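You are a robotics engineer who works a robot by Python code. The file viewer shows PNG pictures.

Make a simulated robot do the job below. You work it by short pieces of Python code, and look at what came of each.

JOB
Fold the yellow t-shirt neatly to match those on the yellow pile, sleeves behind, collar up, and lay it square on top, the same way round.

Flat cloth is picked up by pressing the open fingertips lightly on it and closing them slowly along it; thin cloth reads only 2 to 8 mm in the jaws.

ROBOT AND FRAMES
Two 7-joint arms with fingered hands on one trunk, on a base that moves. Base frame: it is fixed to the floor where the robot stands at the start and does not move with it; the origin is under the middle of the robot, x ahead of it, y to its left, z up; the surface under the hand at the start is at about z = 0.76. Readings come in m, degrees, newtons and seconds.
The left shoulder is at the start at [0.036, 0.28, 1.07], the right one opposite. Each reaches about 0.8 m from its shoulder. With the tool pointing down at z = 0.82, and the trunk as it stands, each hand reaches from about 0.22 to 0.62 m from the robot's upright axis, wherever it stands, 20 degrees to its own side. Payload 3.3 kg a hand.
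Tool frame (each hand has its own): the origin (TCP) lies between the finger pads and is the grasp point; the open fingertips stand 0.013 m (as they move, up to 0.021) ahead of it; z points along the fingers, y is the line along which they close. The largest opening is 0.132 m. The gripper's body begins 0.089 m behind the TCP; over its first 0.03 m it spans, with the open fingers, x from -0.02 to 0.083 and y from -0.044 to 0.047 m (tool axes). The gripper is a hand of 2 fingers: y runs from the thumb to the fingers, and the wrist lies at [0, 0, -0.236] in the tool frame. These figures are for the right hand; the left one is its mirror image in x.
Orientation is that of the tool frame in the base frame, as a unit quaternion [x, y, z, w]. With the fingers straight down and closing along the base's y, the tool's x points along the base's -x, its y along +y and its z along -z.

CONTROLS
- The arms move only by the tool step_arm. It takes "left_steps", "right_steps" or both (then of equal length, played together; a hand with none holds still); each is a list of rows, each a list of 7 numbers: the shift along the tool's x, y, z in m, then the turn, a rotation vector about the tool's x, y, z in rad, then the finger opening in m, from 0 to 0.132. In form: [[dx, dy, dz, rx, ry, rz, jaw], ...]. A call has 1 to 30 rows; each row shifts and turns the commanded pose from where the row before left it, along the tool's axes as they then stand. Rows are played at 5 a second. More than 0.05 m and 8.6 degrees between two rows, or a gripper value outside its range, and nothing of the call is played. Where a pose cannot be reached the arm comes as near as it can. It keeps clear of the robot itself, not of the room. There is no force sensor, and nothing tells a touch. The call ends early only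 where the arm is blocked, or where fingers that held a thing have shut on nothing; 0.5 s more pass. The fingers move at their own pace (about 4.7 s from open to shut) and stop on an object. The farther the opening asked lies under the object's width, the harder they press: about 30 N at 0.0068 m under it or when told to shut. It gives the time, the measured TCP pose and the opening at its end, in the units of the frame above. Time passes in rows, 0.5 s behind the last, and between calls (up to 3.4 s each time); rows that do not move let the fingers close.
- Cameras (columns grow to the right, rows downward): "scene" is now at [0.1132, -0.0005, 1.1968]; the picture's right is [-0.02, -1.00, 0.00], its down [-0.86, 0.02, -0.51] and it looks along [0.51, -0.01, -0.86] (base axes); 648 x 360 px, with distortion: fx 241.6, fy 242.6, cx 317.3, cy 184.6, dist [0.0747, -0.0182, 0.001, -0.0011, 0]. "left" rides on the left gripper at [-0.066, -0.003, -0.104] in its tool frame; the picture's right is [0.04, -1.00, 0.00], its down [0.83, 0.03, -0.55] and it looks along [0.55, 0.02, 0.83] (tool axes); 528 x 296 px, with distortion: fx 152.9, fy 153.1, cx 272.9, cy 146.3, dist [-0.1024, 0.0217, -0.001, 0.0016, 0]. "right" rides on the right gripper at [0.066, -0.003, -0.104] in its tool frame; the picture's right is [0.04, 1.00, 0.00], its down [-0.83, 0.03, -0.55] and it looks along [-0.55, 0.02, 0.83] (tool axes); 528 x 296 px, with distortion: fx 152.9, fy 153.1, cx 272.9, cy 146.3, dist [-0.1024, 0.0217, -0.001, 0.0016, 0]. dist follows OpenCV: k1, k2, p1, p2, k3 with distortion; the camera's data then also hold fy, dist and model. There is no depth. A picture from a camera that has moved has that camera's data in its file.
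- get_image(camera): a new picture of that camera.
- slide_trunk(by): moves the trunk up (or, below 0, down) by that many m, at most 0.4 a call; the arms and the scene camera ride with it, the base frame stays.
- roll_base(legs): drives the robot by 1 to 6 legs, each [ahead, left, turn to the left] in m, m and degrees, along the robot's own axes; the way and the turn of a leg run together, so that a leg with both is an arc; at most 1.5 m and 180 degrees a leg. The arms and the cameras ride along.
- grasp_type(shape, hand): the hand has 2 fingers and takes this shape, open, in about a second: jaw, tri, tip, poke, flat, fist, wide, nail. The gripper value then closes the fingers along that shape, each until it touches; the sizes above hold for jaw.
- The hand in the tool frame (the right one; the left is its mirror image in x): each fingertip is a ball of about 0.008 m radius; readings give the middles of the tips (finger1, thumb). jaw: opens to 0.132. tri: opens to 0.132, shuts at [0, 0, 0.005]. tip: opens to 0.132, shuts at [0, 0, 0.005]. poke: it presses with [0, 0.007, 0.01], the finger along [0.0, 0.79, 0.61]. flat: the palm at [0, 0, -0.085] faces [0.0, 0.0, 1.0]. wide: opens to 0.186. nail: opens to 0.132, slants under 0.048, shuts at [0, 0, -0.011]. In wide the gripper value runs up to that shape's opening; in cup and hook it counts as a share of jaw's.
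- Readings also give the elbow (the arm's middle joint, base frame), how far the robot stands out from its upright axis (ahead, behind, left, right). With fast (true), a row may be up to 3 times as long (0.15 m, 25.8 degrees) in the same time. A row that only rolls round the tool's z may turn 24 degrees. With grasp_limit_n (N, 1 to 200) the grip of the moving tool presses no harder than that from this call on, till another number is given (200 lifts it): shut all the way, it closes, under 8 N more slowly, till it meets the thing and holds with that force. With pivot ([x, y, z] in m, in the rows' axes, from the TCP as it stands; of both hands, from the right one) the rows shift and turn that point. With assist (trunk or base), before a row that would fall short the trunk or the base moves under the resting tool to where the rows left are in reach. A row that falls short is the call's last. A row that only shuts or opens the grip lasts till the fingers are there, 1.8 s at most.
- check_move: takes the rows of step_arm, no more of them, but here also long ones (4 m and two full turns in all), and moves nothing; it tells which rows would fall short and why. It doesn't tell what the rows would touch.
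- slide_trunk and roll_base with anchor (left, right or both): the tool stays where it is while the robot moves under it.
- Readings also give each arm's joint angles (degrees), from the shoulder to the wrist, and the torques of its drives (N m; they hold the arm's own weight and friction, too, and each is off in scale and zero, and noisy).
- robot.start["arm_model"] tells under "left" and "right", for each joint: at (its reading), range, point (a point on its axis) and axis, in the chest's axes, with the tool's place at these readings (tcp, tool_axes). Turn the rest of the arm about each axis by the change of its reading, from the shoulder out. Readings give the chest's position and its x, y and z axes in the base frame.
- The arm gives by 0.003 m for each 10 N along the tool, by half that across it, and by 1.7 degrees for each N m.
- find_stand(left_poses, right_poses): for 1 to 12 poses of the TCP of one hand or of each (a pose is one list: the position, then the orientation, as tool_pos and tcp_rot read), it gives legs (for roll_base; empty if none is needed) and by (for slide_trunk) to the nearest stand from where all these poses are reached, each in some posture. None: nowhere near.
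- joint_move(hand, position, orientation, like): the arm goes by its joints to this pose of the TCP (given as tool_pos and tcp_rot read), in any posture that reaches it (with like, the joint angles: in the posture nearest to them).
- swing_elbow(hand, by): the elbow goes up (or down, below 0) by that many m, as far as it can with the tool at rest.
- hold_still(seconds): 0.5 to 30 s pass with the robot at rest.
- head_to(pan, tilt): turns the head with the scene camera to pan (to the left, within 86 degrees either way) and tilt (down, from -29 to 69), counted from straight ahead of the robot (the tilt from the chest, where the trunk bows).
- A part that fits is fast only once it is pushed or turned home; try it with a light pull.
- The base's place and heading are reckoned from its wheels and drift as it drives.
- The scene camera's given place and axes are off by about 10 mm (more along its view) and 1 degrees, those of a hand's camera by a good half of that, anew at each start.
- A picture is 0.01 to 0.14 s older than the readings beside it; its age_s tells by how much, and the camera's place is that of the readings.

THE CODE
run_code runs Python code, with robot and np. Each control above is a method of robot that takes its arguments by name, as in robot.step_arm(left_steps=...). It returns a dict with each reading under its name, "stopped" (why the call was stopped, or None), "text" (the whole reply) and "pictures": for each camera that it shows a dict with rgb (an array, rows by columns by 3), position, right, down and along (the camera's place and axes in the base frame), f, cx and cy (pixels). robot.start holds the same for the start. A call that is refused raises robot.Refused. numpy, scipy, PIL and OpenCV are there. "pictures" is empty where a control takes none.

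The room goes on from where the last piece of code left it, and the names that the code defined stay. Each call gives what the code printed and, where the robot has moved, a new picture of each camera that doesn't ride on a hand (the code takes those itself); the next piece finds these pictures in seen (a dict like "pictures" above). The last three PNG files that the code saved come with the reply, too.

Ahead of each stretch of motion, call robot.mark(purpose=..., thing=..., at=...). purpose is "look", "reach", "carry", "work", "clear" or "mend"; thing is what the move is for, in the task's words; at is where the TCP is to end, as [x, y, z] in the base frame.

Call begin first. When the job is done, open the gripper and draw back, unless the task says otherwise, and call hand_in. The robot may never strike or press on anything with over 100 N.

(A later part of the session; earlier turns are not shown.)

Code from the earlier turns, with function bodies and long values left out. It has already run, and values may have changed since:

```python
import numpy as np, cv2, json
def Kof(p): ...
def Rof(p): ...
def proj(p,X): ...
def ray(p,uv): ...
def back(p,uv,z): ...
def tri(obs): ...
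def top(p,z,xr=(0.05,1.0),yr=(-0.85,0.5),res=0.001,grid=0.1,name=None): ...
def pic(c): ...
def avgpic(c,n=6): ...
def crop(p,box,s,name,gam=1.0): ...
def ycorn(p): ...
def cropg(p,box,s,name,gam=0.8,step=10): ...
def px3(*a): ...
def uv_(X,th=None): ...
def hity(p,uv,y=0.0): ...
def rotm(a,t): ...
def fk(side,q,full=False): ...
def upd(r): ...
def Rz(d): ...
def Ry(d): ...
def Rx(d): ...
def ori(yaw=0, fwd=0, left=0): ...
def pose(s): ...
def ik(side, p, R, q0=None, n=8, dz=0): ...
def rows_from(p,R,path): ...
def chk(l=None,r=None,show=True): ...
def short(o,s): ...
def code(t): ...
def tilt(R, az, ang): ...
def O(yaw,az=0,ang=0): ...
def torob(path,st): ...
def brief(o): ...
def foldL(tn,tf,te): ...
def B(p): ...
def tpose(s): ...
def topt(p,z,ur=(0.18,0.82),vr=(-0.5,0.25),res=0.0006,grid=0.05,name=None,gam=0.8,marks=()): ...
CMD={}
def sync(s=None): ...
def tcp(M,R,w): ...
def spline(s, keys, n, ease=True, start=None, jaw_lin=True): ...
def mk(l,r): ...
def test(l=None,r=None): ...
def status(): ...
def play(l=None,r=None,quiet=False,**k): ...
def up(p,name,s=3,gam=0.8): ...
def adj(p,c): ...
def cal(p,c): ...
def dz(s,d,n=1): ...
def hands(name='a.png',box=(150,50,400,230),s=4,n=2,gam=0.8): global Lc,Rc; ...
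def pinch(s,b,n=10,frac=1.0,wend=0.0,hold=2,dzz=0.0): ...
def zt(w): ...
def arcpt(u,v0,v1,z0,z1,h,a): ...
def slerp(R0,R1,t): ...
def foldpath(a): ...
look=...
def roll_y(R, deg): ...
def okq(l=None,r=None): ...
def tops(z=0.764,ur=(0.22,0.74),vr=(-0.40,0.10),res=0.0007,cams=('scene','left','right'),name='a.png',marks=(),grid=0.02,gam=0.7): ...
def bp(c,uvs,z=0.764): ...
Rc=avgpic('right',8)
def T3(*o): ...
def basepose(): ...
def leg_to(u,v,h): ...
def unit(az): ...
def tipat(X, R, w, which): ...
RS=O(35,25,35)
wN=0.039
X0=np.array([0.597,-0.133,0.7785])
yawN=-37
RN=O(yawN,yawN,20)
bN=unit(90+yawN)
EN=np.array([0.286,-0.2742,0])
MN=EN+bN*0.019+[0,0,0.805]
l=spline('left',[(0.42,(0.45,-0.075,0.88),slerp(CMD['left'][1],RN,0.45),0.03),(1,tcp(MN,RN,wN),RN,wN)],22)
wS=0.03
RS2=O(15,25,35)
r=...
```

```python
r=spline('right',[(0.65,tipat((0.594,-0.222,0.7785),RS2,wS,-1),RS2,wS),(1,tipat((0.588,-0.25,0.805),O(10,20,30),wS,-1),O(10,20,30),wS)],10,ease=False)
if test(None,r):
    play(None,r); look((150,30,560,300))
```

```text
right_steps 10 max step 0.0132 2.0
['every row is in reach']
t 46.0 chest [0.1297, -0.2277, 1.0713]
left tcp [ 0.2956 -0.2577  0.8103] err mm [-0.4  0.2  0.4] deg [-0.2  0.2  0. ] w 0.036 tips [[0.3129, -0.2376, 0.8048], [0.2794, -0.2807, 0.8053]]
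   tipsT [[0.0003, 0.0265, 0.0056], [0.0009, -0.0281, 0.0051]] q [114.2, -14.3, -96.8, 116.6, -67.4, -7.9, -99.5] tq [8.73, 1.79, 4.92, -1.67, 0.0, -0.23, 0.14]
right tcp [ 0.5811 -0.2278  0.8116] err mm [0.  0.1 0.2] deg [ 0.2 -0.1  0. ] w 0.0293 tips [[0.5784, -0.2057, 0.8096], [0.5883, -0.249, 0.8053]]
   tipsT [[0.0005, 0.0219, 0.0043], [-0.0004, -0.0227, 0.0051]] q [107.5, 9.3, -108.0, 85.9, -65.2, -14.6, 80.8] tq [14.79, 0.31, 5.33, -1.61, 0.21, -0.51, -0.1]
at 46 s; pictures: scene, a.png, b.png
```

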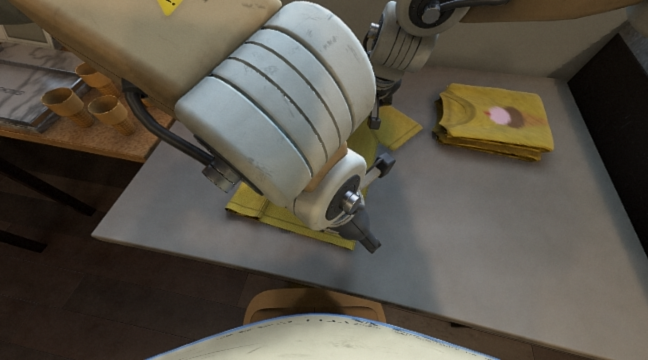

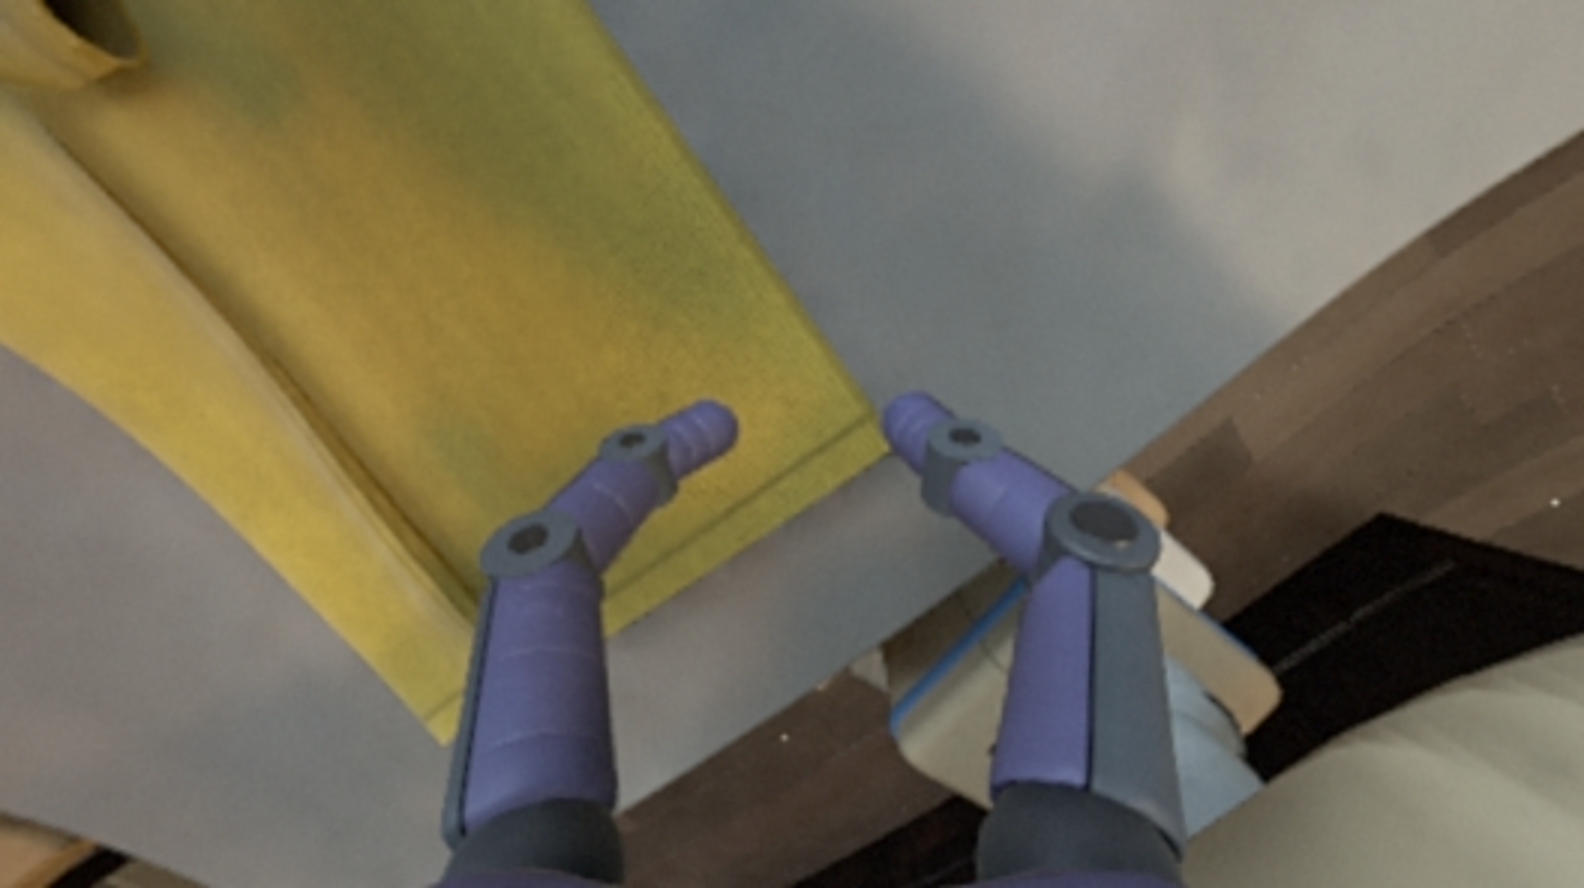

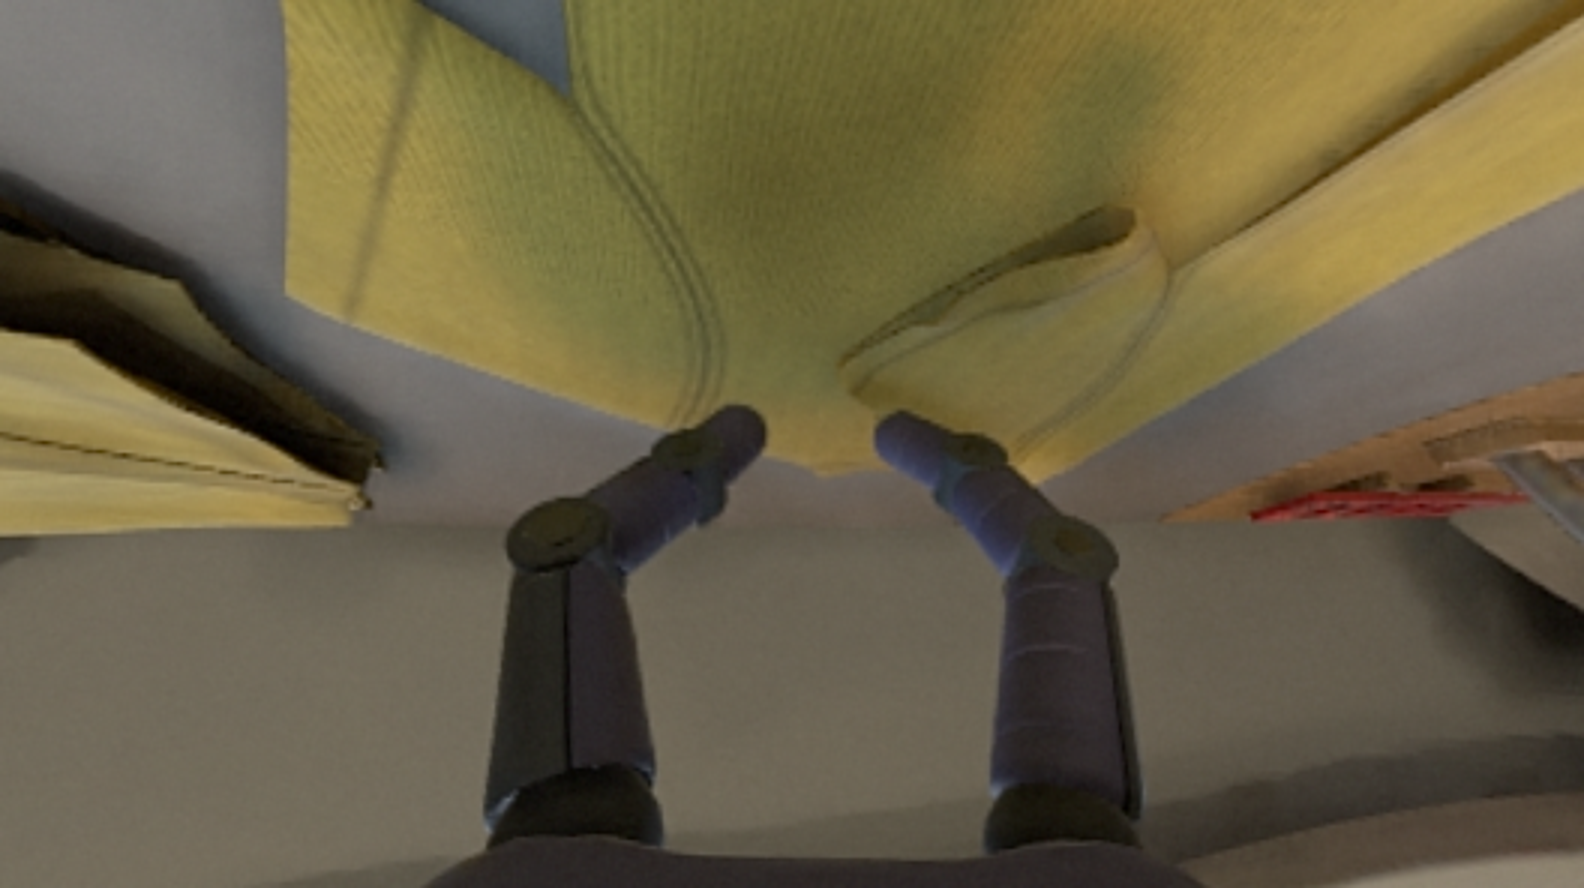

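```python
print(bp('right',[px3(286,293),px3(285,100),px3(572,95)],0.763),bp('scene',[(423.5,128),(398,152)],0.763))
print('pile edge',bp('right',[px3(180,280),px3(0,215)],0.768),bp('right',[px3(75,340)],0.79))
print('hem',bp('left',[px3(868,412),px3(700,170),px3(880,459),px3(620,630)],0.763))
tipR=np.array([0.589,-0.3875,0]); cdir=np.array([-0.813,0.582,0]); nin=np.array([0.582,0.813,0])
wF=0.04; RF=O(-35.6,0,0)
EF=tipR+cdir*0.032
MF=EF+nin*(-0.010+wF/2+0.0085)+[0,0,0.803]
r=spline('right',[(0.55,(0.575,-0.31,0.825),slerp(CMD['right'][1],RF,0.6),wF),(1,tcp(MF,RF,wF),RF,wF)],11)
if test(None,r+[(r[-1][0]-[0,0,0.034],RF,wF)]):
    robot.mark(purpose='reach',thing='right sleeve and right hem corner of the yellow t-shirt',at=B(r[-1][0]-[0,0,0.033]).tolist())
    play(None,r); look((150,30,560,300))
    topt(cal(Rc,'right'),0.763,ur=(0.47,0.68),vr=(-0.47,-0.25),res=0.00025,grid=0.01,name='a.png',marks=[MF+nin*0.0285,MF-nin*0.0285])
```

```text
[[ 0.5917 -0.3849  0.763 ]
 [ 0.5348 -0.3448  0.763 ]
 [ 0.5252 -0.2887  0.763 ]] [[ 0.5917 -0.3871  0.763 ]
 [ 0.506  -0.3346  0.763 ]]
pile edge [[ 0.585  -0.4008  0.768 ]
 [ 0.5718 -0.4127  0.768 ]] [[ 0.585  -0.4063  0.79  ]]
hem [[ 0.2815 -0.2726  0.763 ]
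 [ 0.3811 -0.2795  0.763 ]
 [ 0.2647 -0.2653  0.763 ]
 [ 0.2732 -0.1336  0.763 ]]
right_steps 12 max step 0.034 6.9
['every row is in reach']
t 48.5 chest [0.1301, -0.228, 1.0714]
left tcp [ 0.2958 -0.258   0.8102] err mm [-0.3 -0.   0.3] deg [-0.1  0.1  0. ] w 0.036 tips [[0.313, -0.2378, 0.8048], [0.2796, -0.281, 0.8052]]
   tipsT [[0.0003, 0.0265, 0.0056], [0.0009, -0.0281, 0.0051]] q [114.2, -14.3, -96.8, 116.7, -67.4, -7.9, -99.4] tq [8.94, 1.87, 4.54, -1.51, 0.05, -0.25, 0.1]
right tcp [ 0.5738 -0.3534  0.8089] err mm [0.  0.4 0.7] deg [ 0.1 -0.2  0.1] w 0.0391 tips [[0.5901, -0.3302, 0.8043], [0.5574, -0.3768, 0.8033]]
   tipsT [[0.0002, 0.0284, 0.0047], [-0.0003, -0.0286, 0.0055]] q [111.9, 11.8, -120.2, 62.0, -74.1, 27.2, 99.5] tq [16.15, 0.59, 3.84, -2.41, -0.1, -0.07, -0.05]
at 49 s; pictures: scene, b.png, a.png
```

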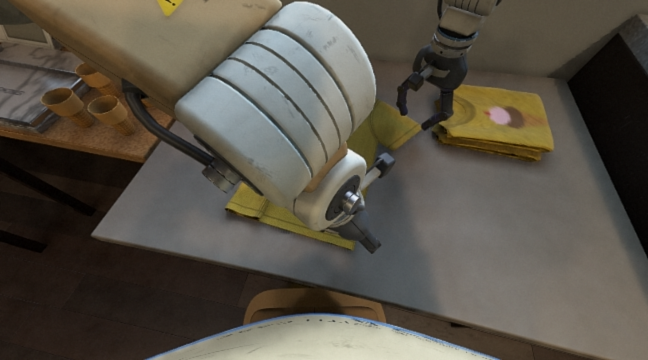

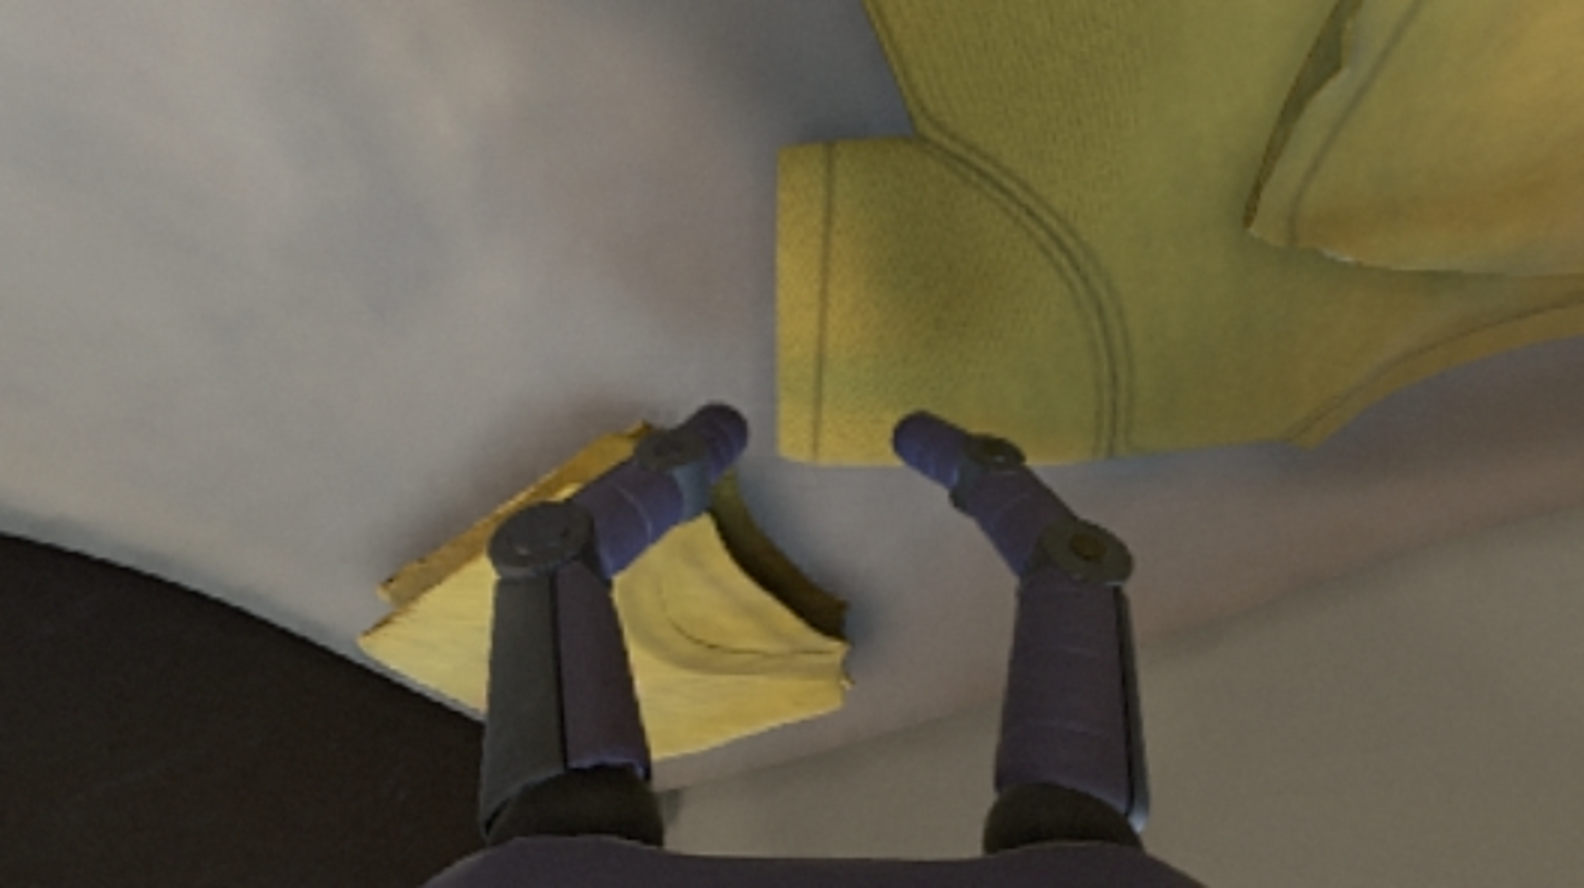

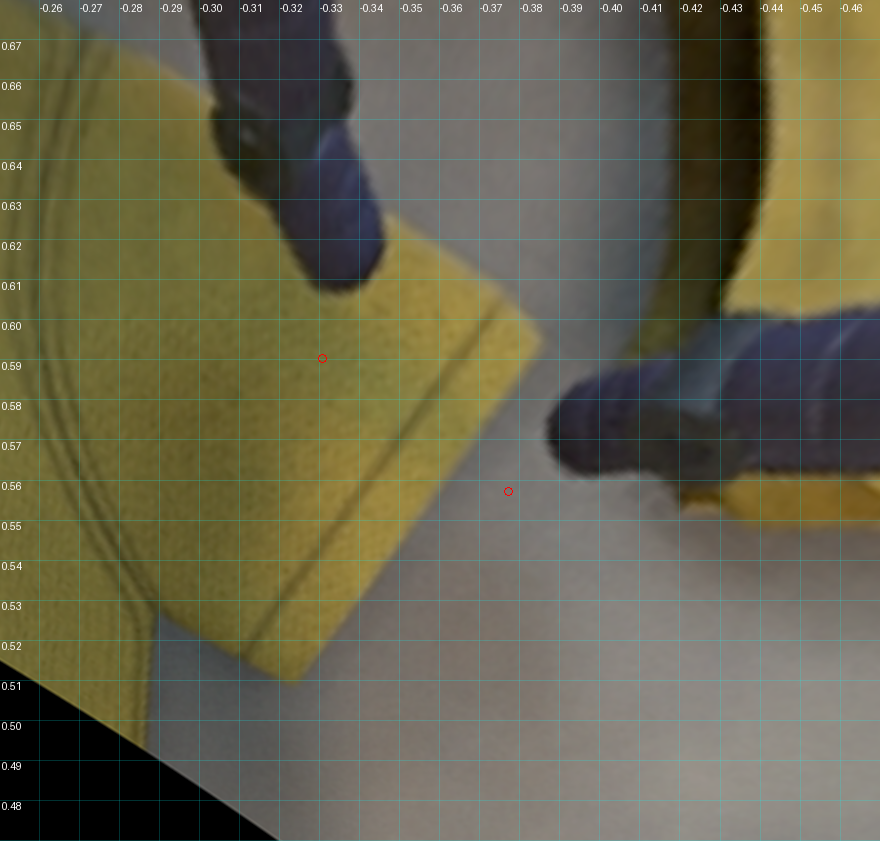

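```python
MF2=np.array([0.5738,-0.3534,0])+nin*0.0065+[0,0,0.7683]
wN=0.043; RN2=roll_y(RN,-1.5)
MN2=np.array([0.2796,-0.281,0])+bN*(wN/2+0.0085)+[0,0,0.7685]
l=spline('left',[(0.7,tcp(MN2+[0,0,0.006],RN2,wN),RN2,wN),(1,tcp(MN2,RN2,wN),RN2,wN)],6); l=[(p,R,wN) for p,R,j in l]
r=spline('right',[(0.7,tcp(MF2+[0,0,0.006],RF,wF),RF,wF),(1,tcp(MF2,RF,wF),RF,wF)],6)
if test(l,r):
    play(l,r,grasp_limit_n=10); hands()
```

```text
left_steps 6 max step 0.0091 0.5
right_steps 6 max step 0.0088 0.0
['every row is in reach']
t 50.5 chest [0.1293, -0.2279, 1.0707]
left tcp [ 0.2956 -0.2563  0.7756] err mm [-0.5 -0.2  2.2] deg [-0.4  0.3  0. ] w 0.0427 tips [[0.3152, -0.233, 0.7709], [0.279, -0.2818, 0.7713]]
   tipsT [[0.0, 0.0303, 0.0055], [-0.0004, -0.0304, 0.0042]] q [103.3, -15.9, -96.9, 114.3, -75.1, -16.0, -101.4] tq [7.79, -0.21, 2.79, -0.67, -0.52, 0.28, -0.04]
right tcp [ 0.5785 -0.3474  0.7754] err mm [0.9 0.7 1.9] deg [ 0.3 -0.4  0.2] w 0.0398 tips [[0.5948, -0.3242, 0.7709], [0.5622, -0.3709, 0.7697]]
   tipsT [[0.0002, 0.0284, 0.0047], [-0.0003, -0.0286, 0.0055]] q [107.5, 10.3, -121.3, 58.7, -70.9, 25.4, 99.2] tq [14.15, 1.01, 2.94, -1.57, -0.26, -0.17, -0.08]
at 51 s; pictures: scene, a.png
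```

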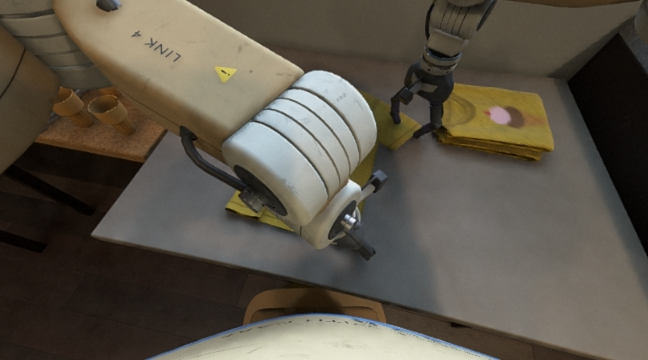

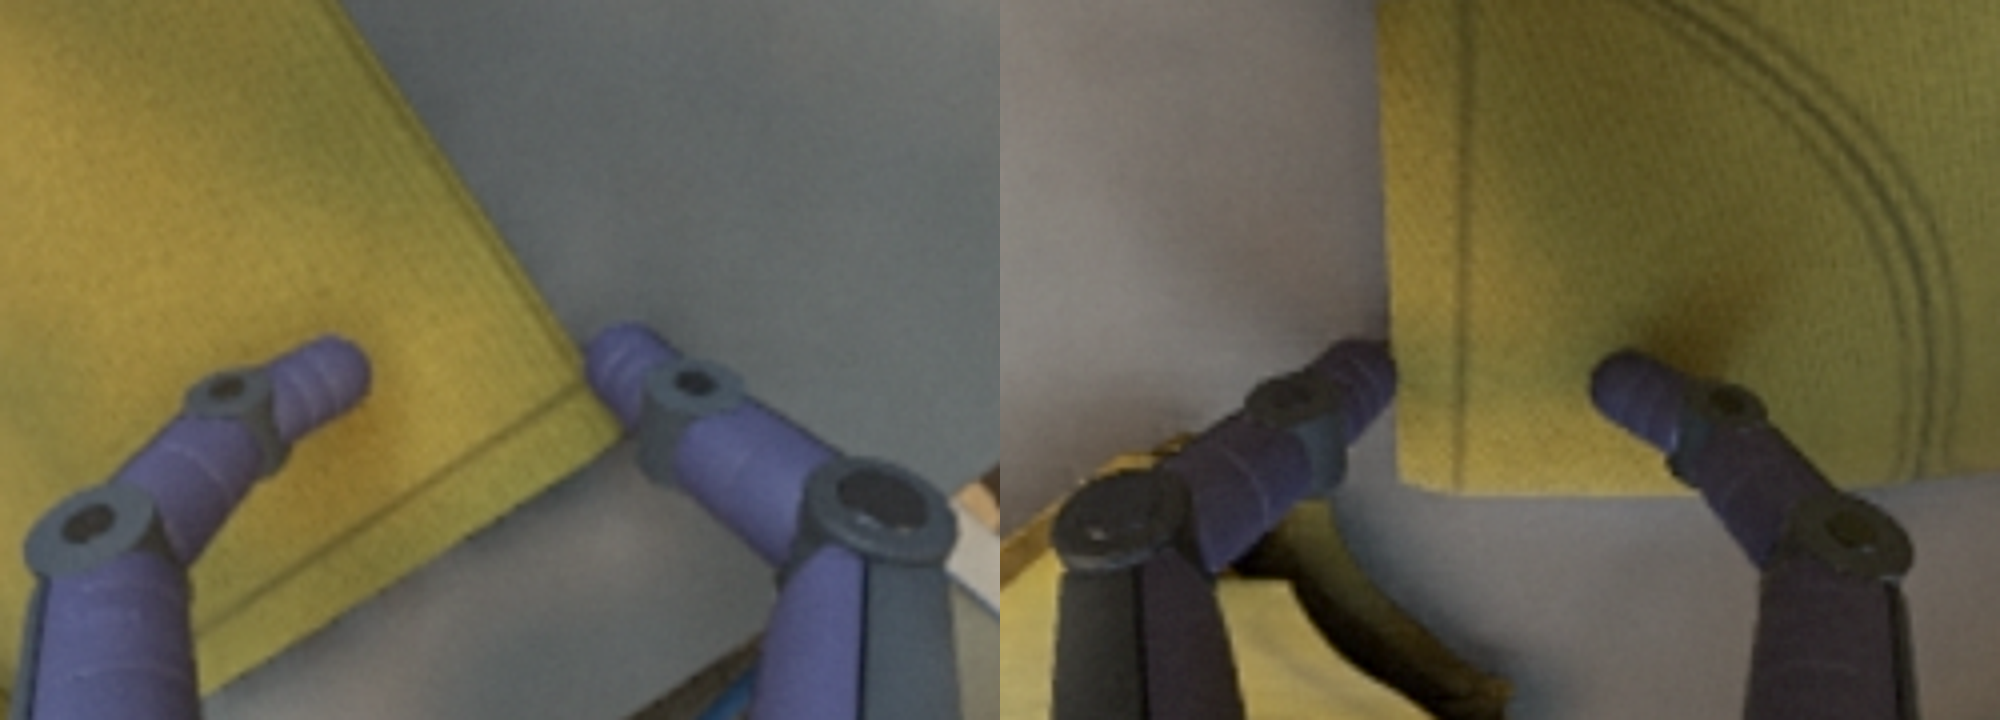

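```python
l=pinch('left',bN[:2],11,frac=1.05); r=pinch('right',nin[:2],10,frac=1.05,hold=3)
l=[(p,roll_y(R,-1.8),j) for p,R,j in l]
robot.mark(purpose='work',thing='pinch right sleeve and hem corner of the yellow t-shirt',at=B(r[-1][0]).tolist())
play(l,r,grasp_limit_n=10); hands()
```

```text
t 54.5 chest [0.1299, -0.2278, 1.0708]
left tcp [ 0.3064 -0.2414  0.7743] err mm [-2.1 -1.7  0.9] deg [-1.2  0.9 -0.6] w 0.0019 tips [[0.311, -0.2377, 0.7714], [0.3041, -0.2467, 0.7715]]
   tipsT [[-0.0003, 0.0056, 0.0034], [-0.0003, -0.0057, 0.0029]] q [106.0, -13.5, -100.0, 115.3, -71.0, -15.2, -102.9] tq [8.88, 0.77, 4.29, -0.83, -0.15, -0.25, 0.11]
right tcp [ 0.5889 -0.3326  0.7745] err mm [0.4 0.1 1. ] deg [-0.  -0.3  0.2] w 0.0115 tips [[0.5927, -0.3268, 0.773], [0.5834, -0.3408, 0.7712]]
   tipsT [[0.0003, 0.0069, 0.0015], [-0.0002, -0.0099, 0.0033]] q [106.2, 4.1, -125.0, 48.5, -70.8, 30.8, 96.0] tq [17.02, 1.04, 3.09, -2.17, -0.11, -0.19, -0.06]
at 55 s; pictures: scene, a.png
```

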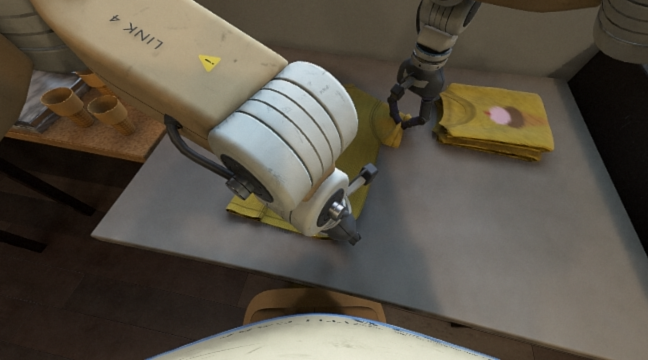

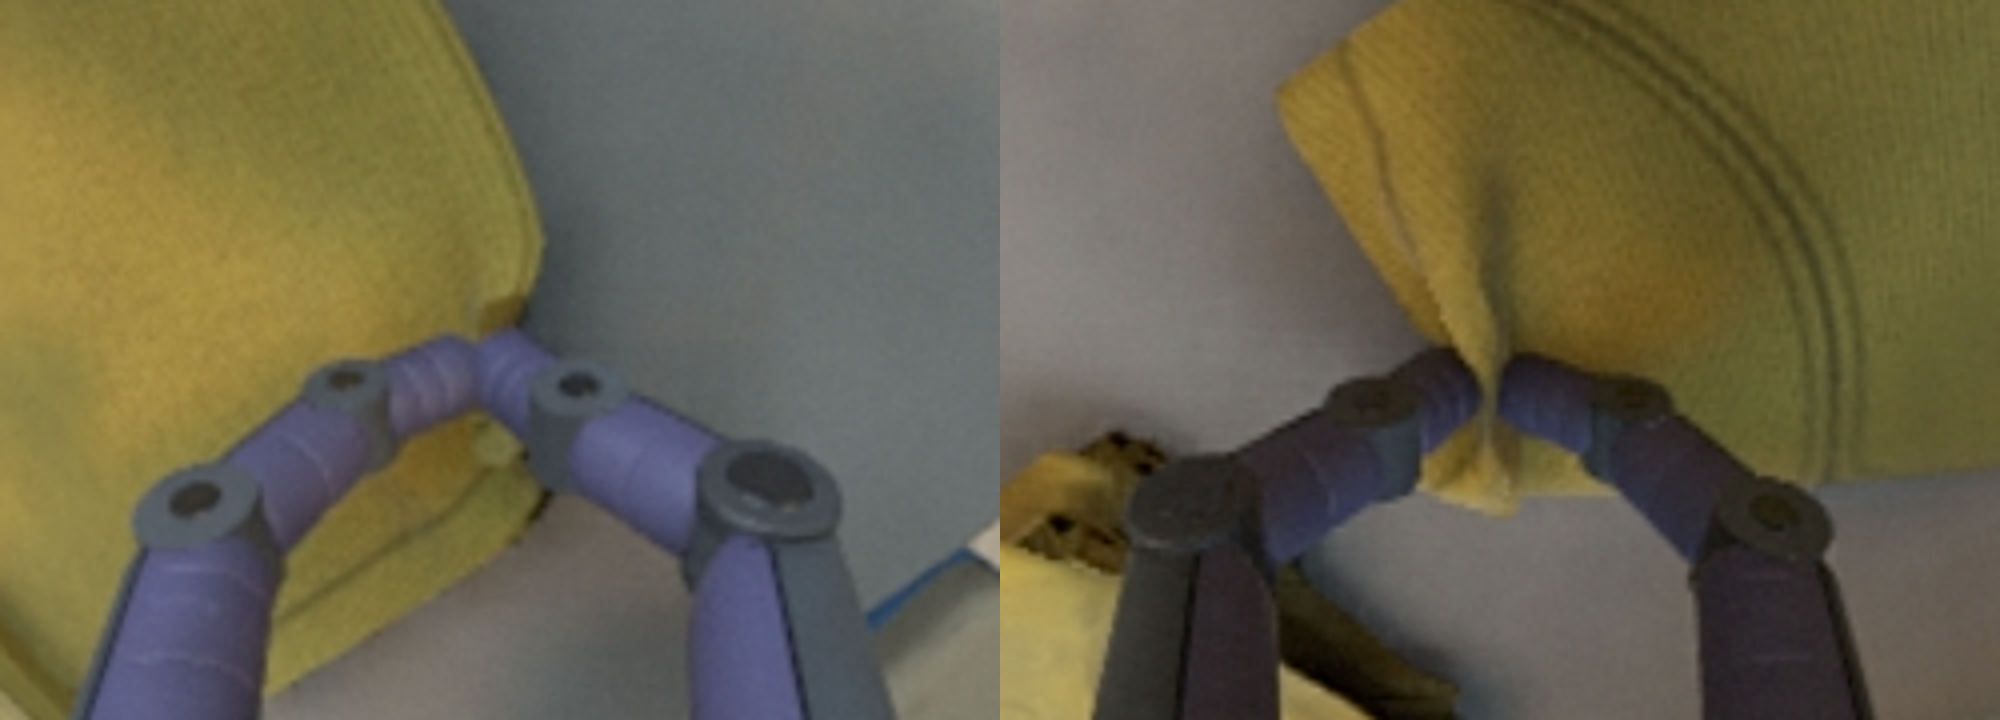

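```python
Lc=avgpic('left',8); Sc=avgpic('scene',6); crop(Lc,(215,80,325,210),9,'a.png',0.7); crop(Sc,(310,195,385,260),14,'b.png',0.7)
```

```text
at 55 s; pictures: a.png, b.png
```

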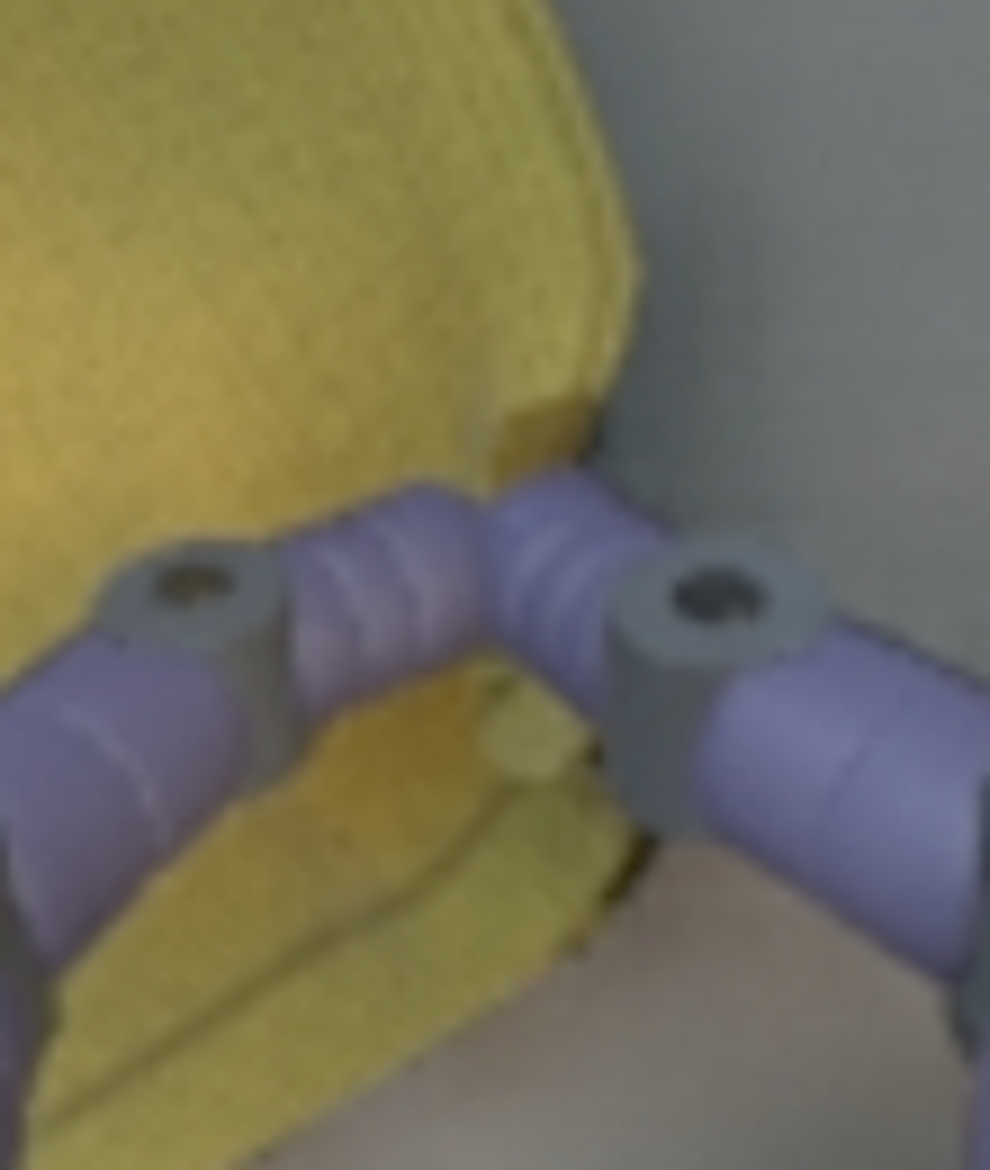

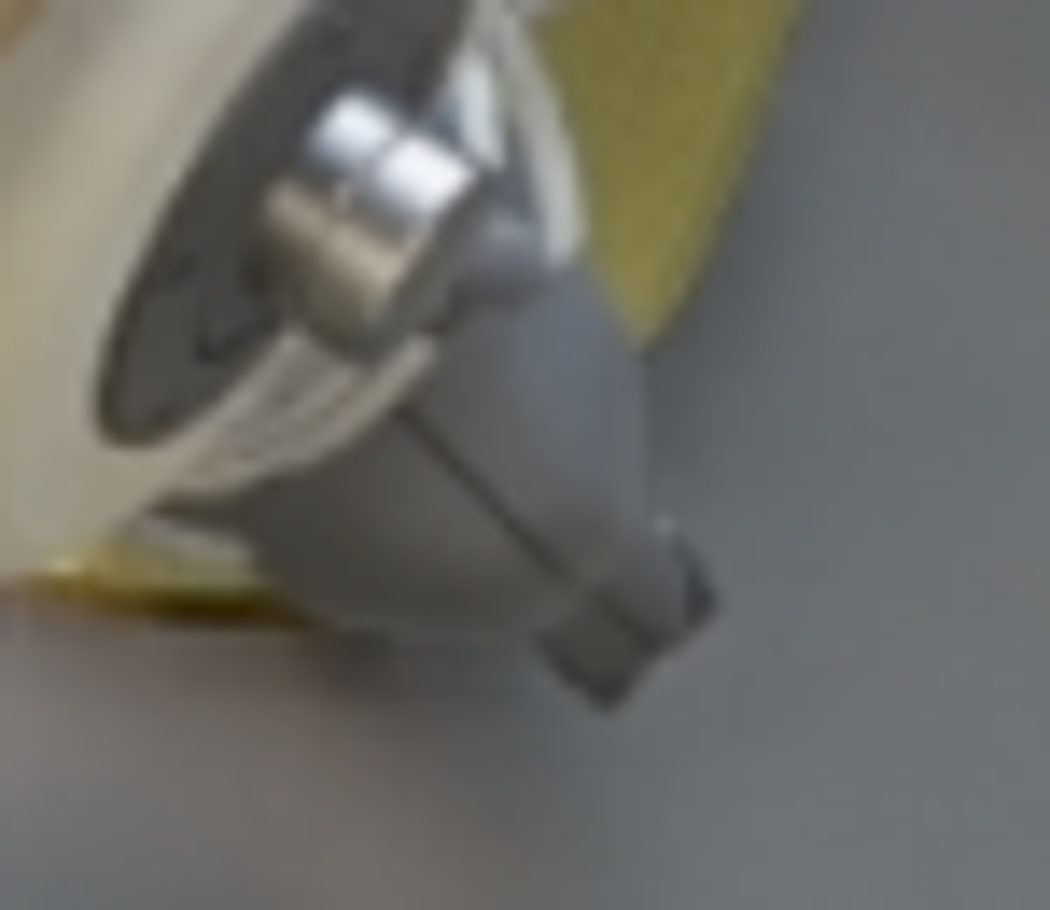

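```python
pn,Rn0,_=CMD['left']; pf0,Rf0,_=CMD['right']
l=spline('left',[(1,pn+[0,0.002,0.016],Rn0,0)],6)
r=spline('right',[(1,pf0+[0,0.008,0.03],O(-30,0,4),0)],6)
if test(l,r):
    robot.mark(purpose='work',thing='fold the right side of the yellow t-shirt in',at=B((0.60,-0.12,0.781)).tolist())
    play(l,r); hands()
```

```text
left_steps 6 max step 0.0034 0.0
right_steps 6 max step 0.0066 1.5
['every row is in reach']
t 56.3 chest [0.13, -0.2277, 1.0706]
left tcp [ 0.3069 -0.2392  0.7888] err mm [-1.6 -1.5 -0.6] deg [-1.2  0.9 -0.6] w 0.0 tips [[0.312, -0.2349, 0.785], [0.3045, -0.2445, 0.7845]]
   tipsT [[-0.0001, 0.0064, 0.0043], [0.0003, -0.0058, 0.0043]] q [111.3, -13.1, -100.5, 116.8, -67.7, -11.8, -101.3] tq [8.24, 1.81, 4.61, -1.29, -0.16, -0.27, 0.12]
right tcp [ 0.588  -0.325   0.8036] err mm [-0.6 -0.3  0.1] deg [ 0.3  0.1 -0.1] w 0.0115 tips [[0.5913, -0.3189, 0.8024], [0.5834, -0.3337, 0.7999]]
   tipsT [[0.0003, 0.0069, 0.0015], [-0.0002, -0.0099, 0.0033]] q [110.8, 7.0, -121.2, 57.7, -71.5, 25.5, 96.1] tq [16.33, 0.47, 3.45, -2.46, -0.05, -0.17, -0.08]
at 56 s; pictures: scene, a.png
```

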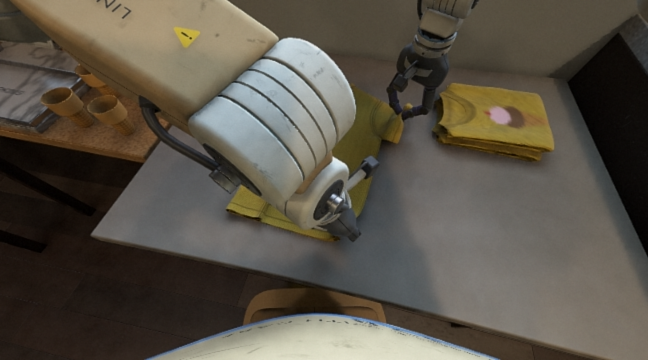

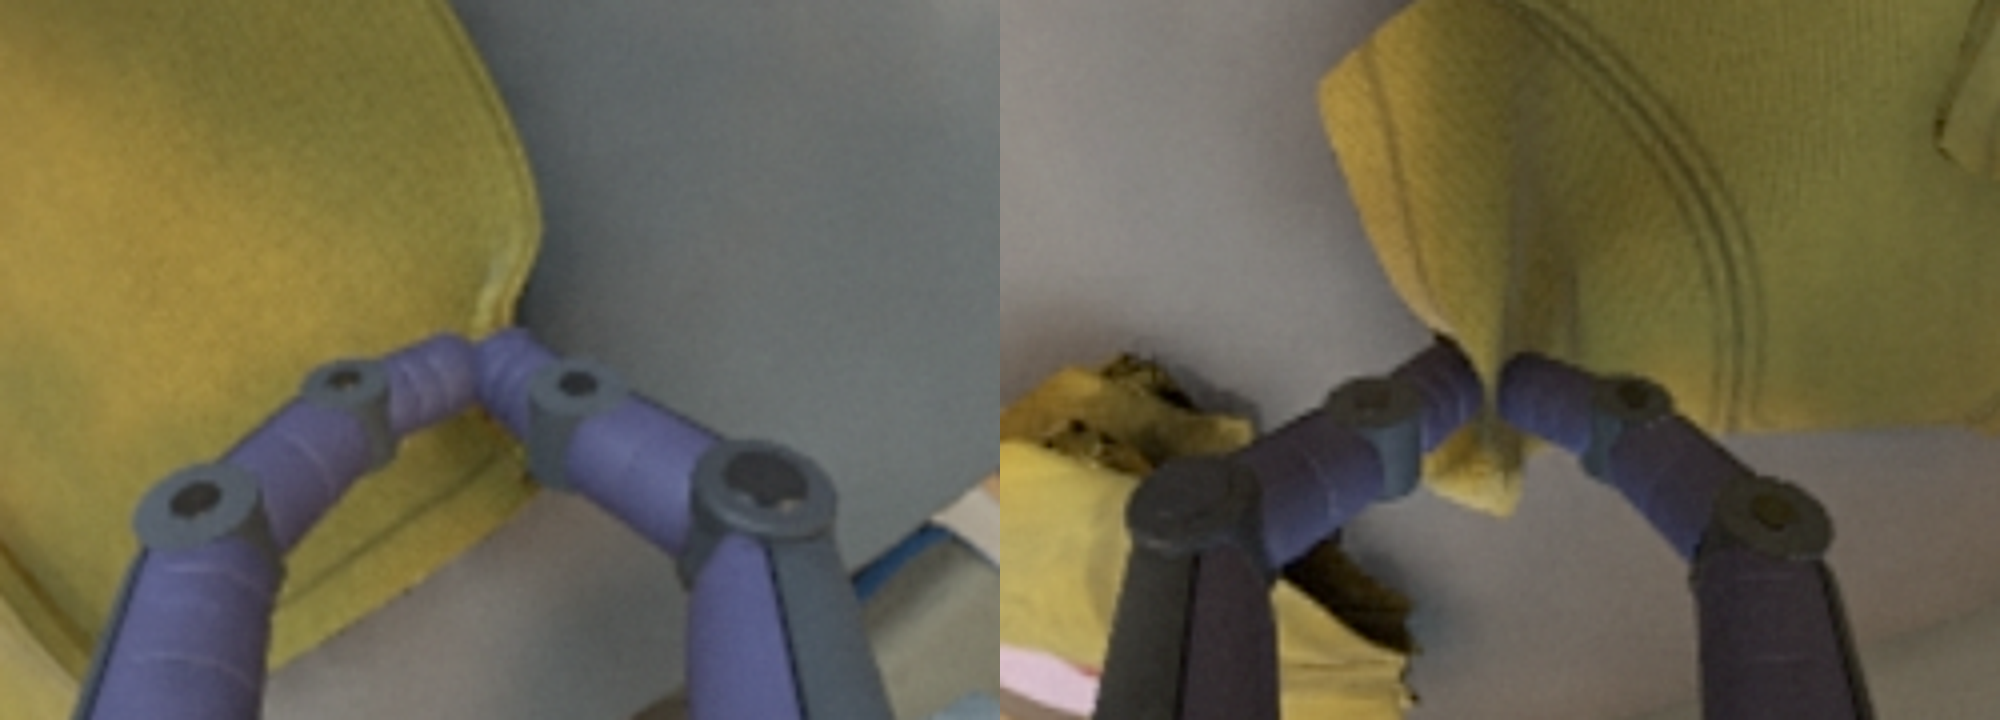

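```python
sync('left'); p,R,_=CMD['left']; CMD['left']=(p,R,0.0)
wN=0.04
l=spline('left',[(1,p+[-0.007,-0.01,0.006],R,wN)],7,ease=False); l=[(a,b,wN) for a,b,c in l]
if test(l):
    robot.mark(purpose='mend',thing='right hem corner of the yellow t-shirt',at=B(l[-1][0]-[0,0,0.02]).tolist())
    play(l); Lp=Lc; Lc=avgpic('left',8); Sc=avgpic('scene',6); Rc=avgpic('right',4)
    cropg(Lc,(215,80,325,210),9,'a.png',0.7); cropg(Sc,(310,195,385,260),14,'b.png',0.7)
    topt(cal(Lc,'left'),0.767,ur=(0.23,0.40),vr=(-0.33,-0.17),res=0.0002,grid=0.01,name='c.png')
```

```text
left_steps 7 max step 0.0019 0.0
['every row is in reach']
t 58.7 chest [0.13, -0.2278, 1.0706]
left tcp [ 0.3004 -0.2492  0.7954] err mm [0.5 0.  0.6] deg [-0. -0.  0.] w 0.0396 tips [[0.3188, -0.2281, 0.791], [0.2859, -0.272, 0.7896]]
   tipsT [[-0.0003, 0.0278, 0.0056], [0.0, -0.0271, 0.0053]] q [112.4, -15.1, -98.9, 116.5, -68.7, -10.7, -99.2] tq [7.99, 1.97, 4.16, -0.89, -0.01, -0.4, 0.1]
right tcp [ 0.588  -0.325   0.8035] err mm [-0.6 -0.3 -0. ] deg [ 0.3  0.1 -0.1] w 0.0115 tips [[0.5913, -0.3189, 0.8023], [0.5834, -0.3337, 0.7998]]
   tipsT [[0.0003, 0.0069, 0.0015], [-0.0002, -0.0099, 0.0033]] q [110.8, 6.9, -121.2, 57.7, -71.5, 25.5, 96.1] tq [16.63, 0.75, 3.56, -2.39, -0.02, -0.19, -0.07]
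at 59 s; pictures: scene, a.png, b.png, c.png
```

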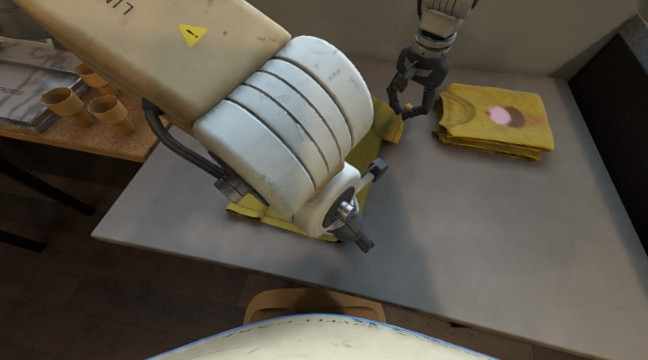

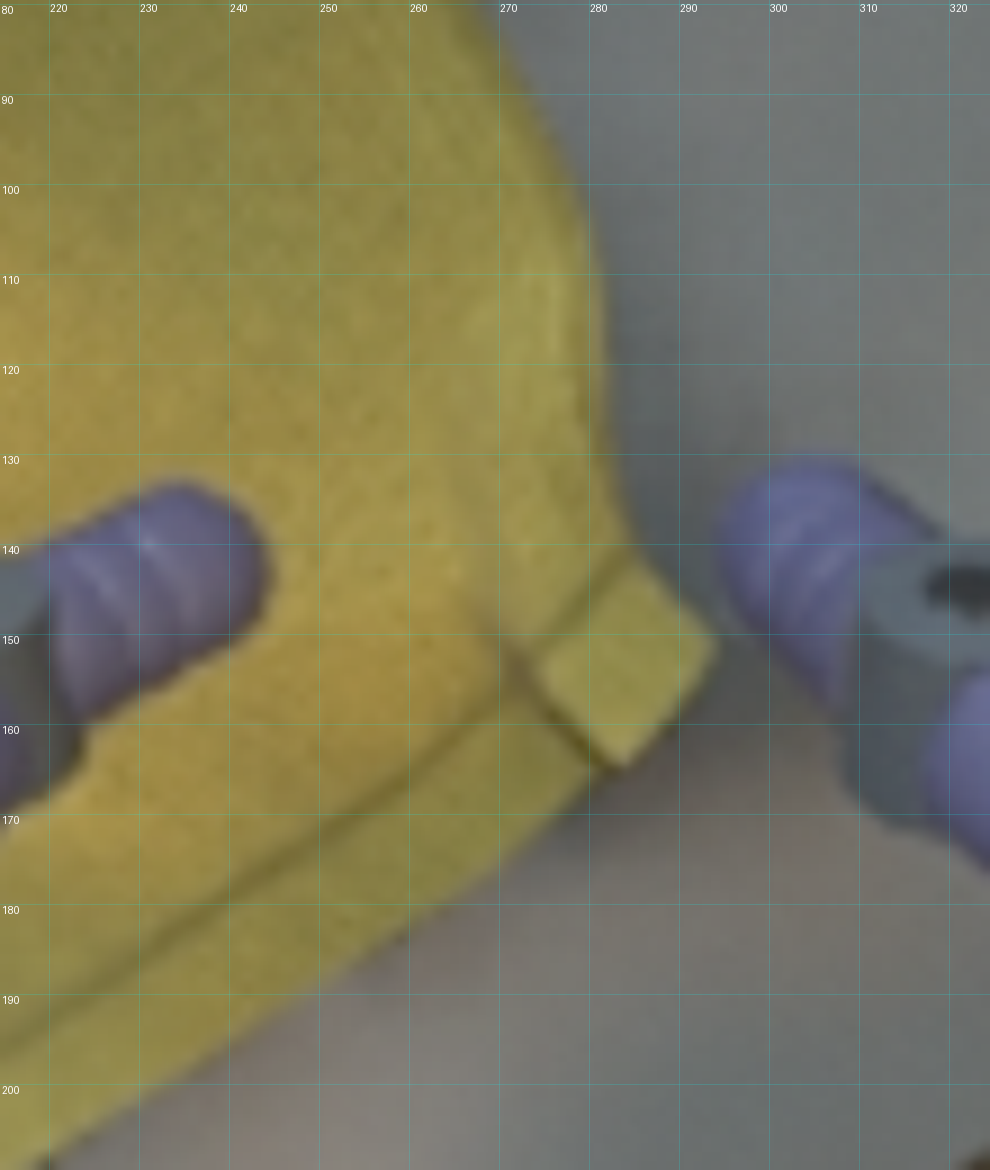

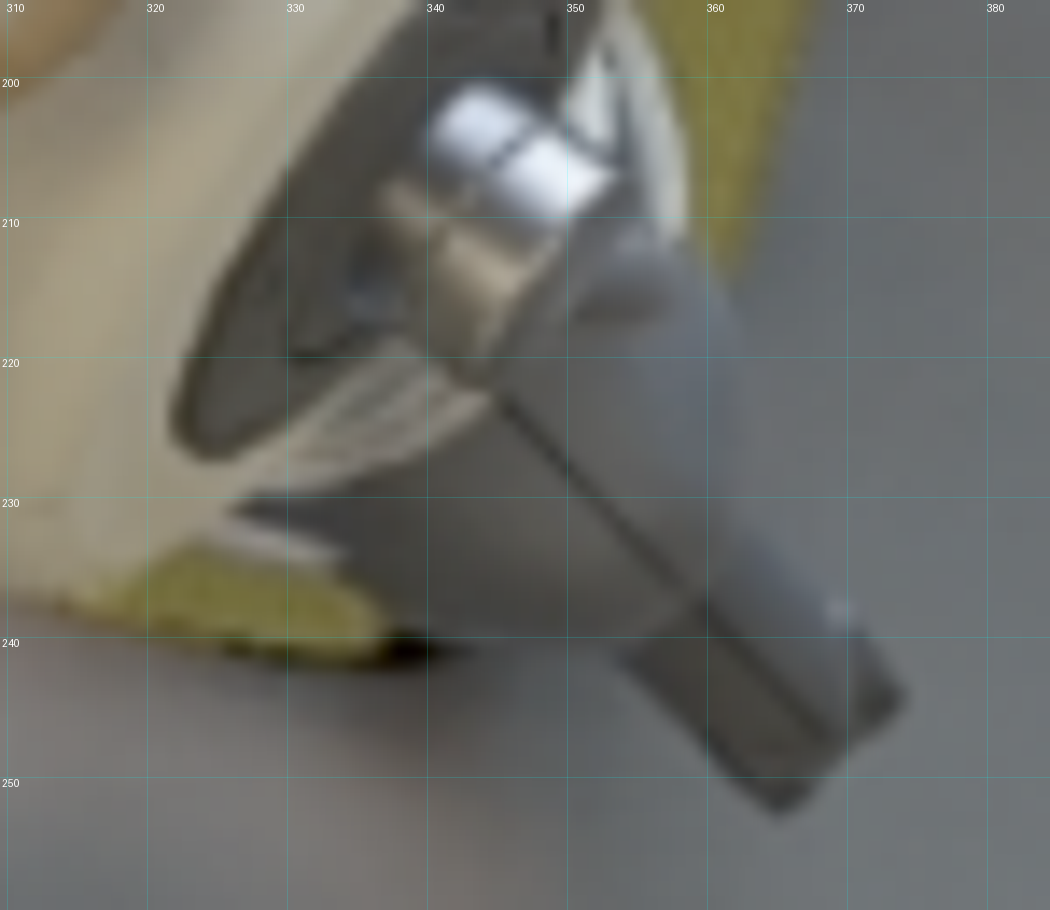

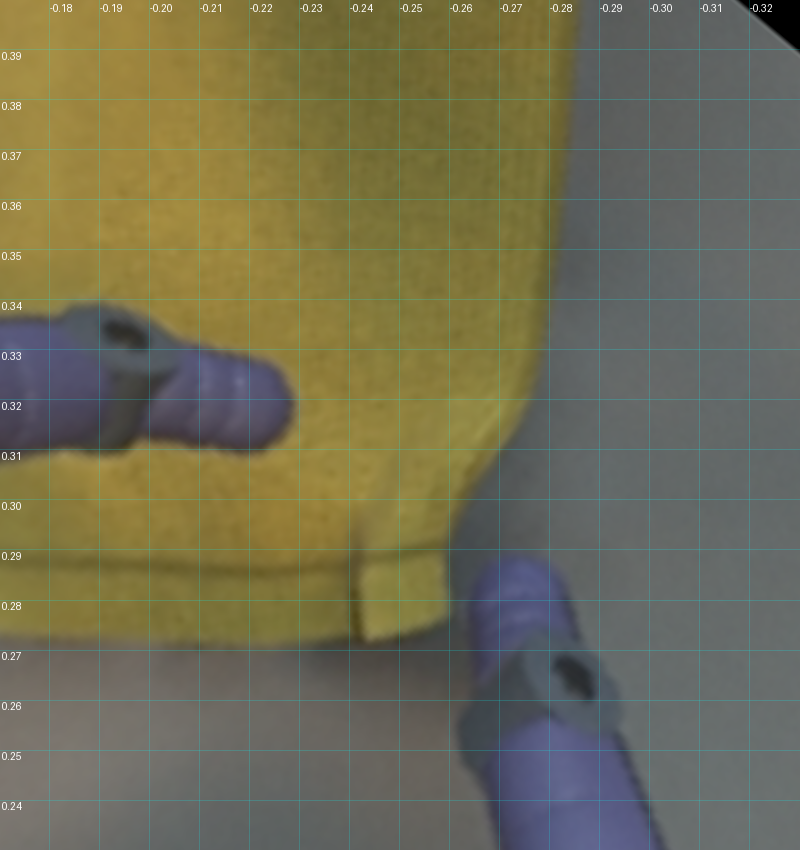

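```python
print(T3(('left',(283,164.5)),('scene',(336.8,238.5))))
wN=0.04
for yawN,leanN in [(-20,14),(-24,14),(-24,17),(-28,16),(-31,17)]:
    RN3=roll_y(O(yawN,yawN,leanN),-2.0); b3=unit(90+yawN)
    MN3=np.array([0.287,-0.2595,0])+b3*(0.0285-0.014)+[0,0,0.7693]
    l=spline('left',[(0.7,tcp(MN3+[0,0,0.007],RN3,wN),RN3,wN),(1,tcp(MN3,RN3,wN),RN3,wN)],6)
    ok=okq(l); print(yawN,leanN,ok)
    if ok: break
if ok:
    play(l,None,grasp_limit_n=10); hands()
```

```text
(array([ 0.2752, -0.2424,  0.7739]), array([0.0018, 0.0018]))
-20 14 False
-24 14 False
-24 17 False
-28 16 False
-31 17 False
at 59 s; pictures: scene
```

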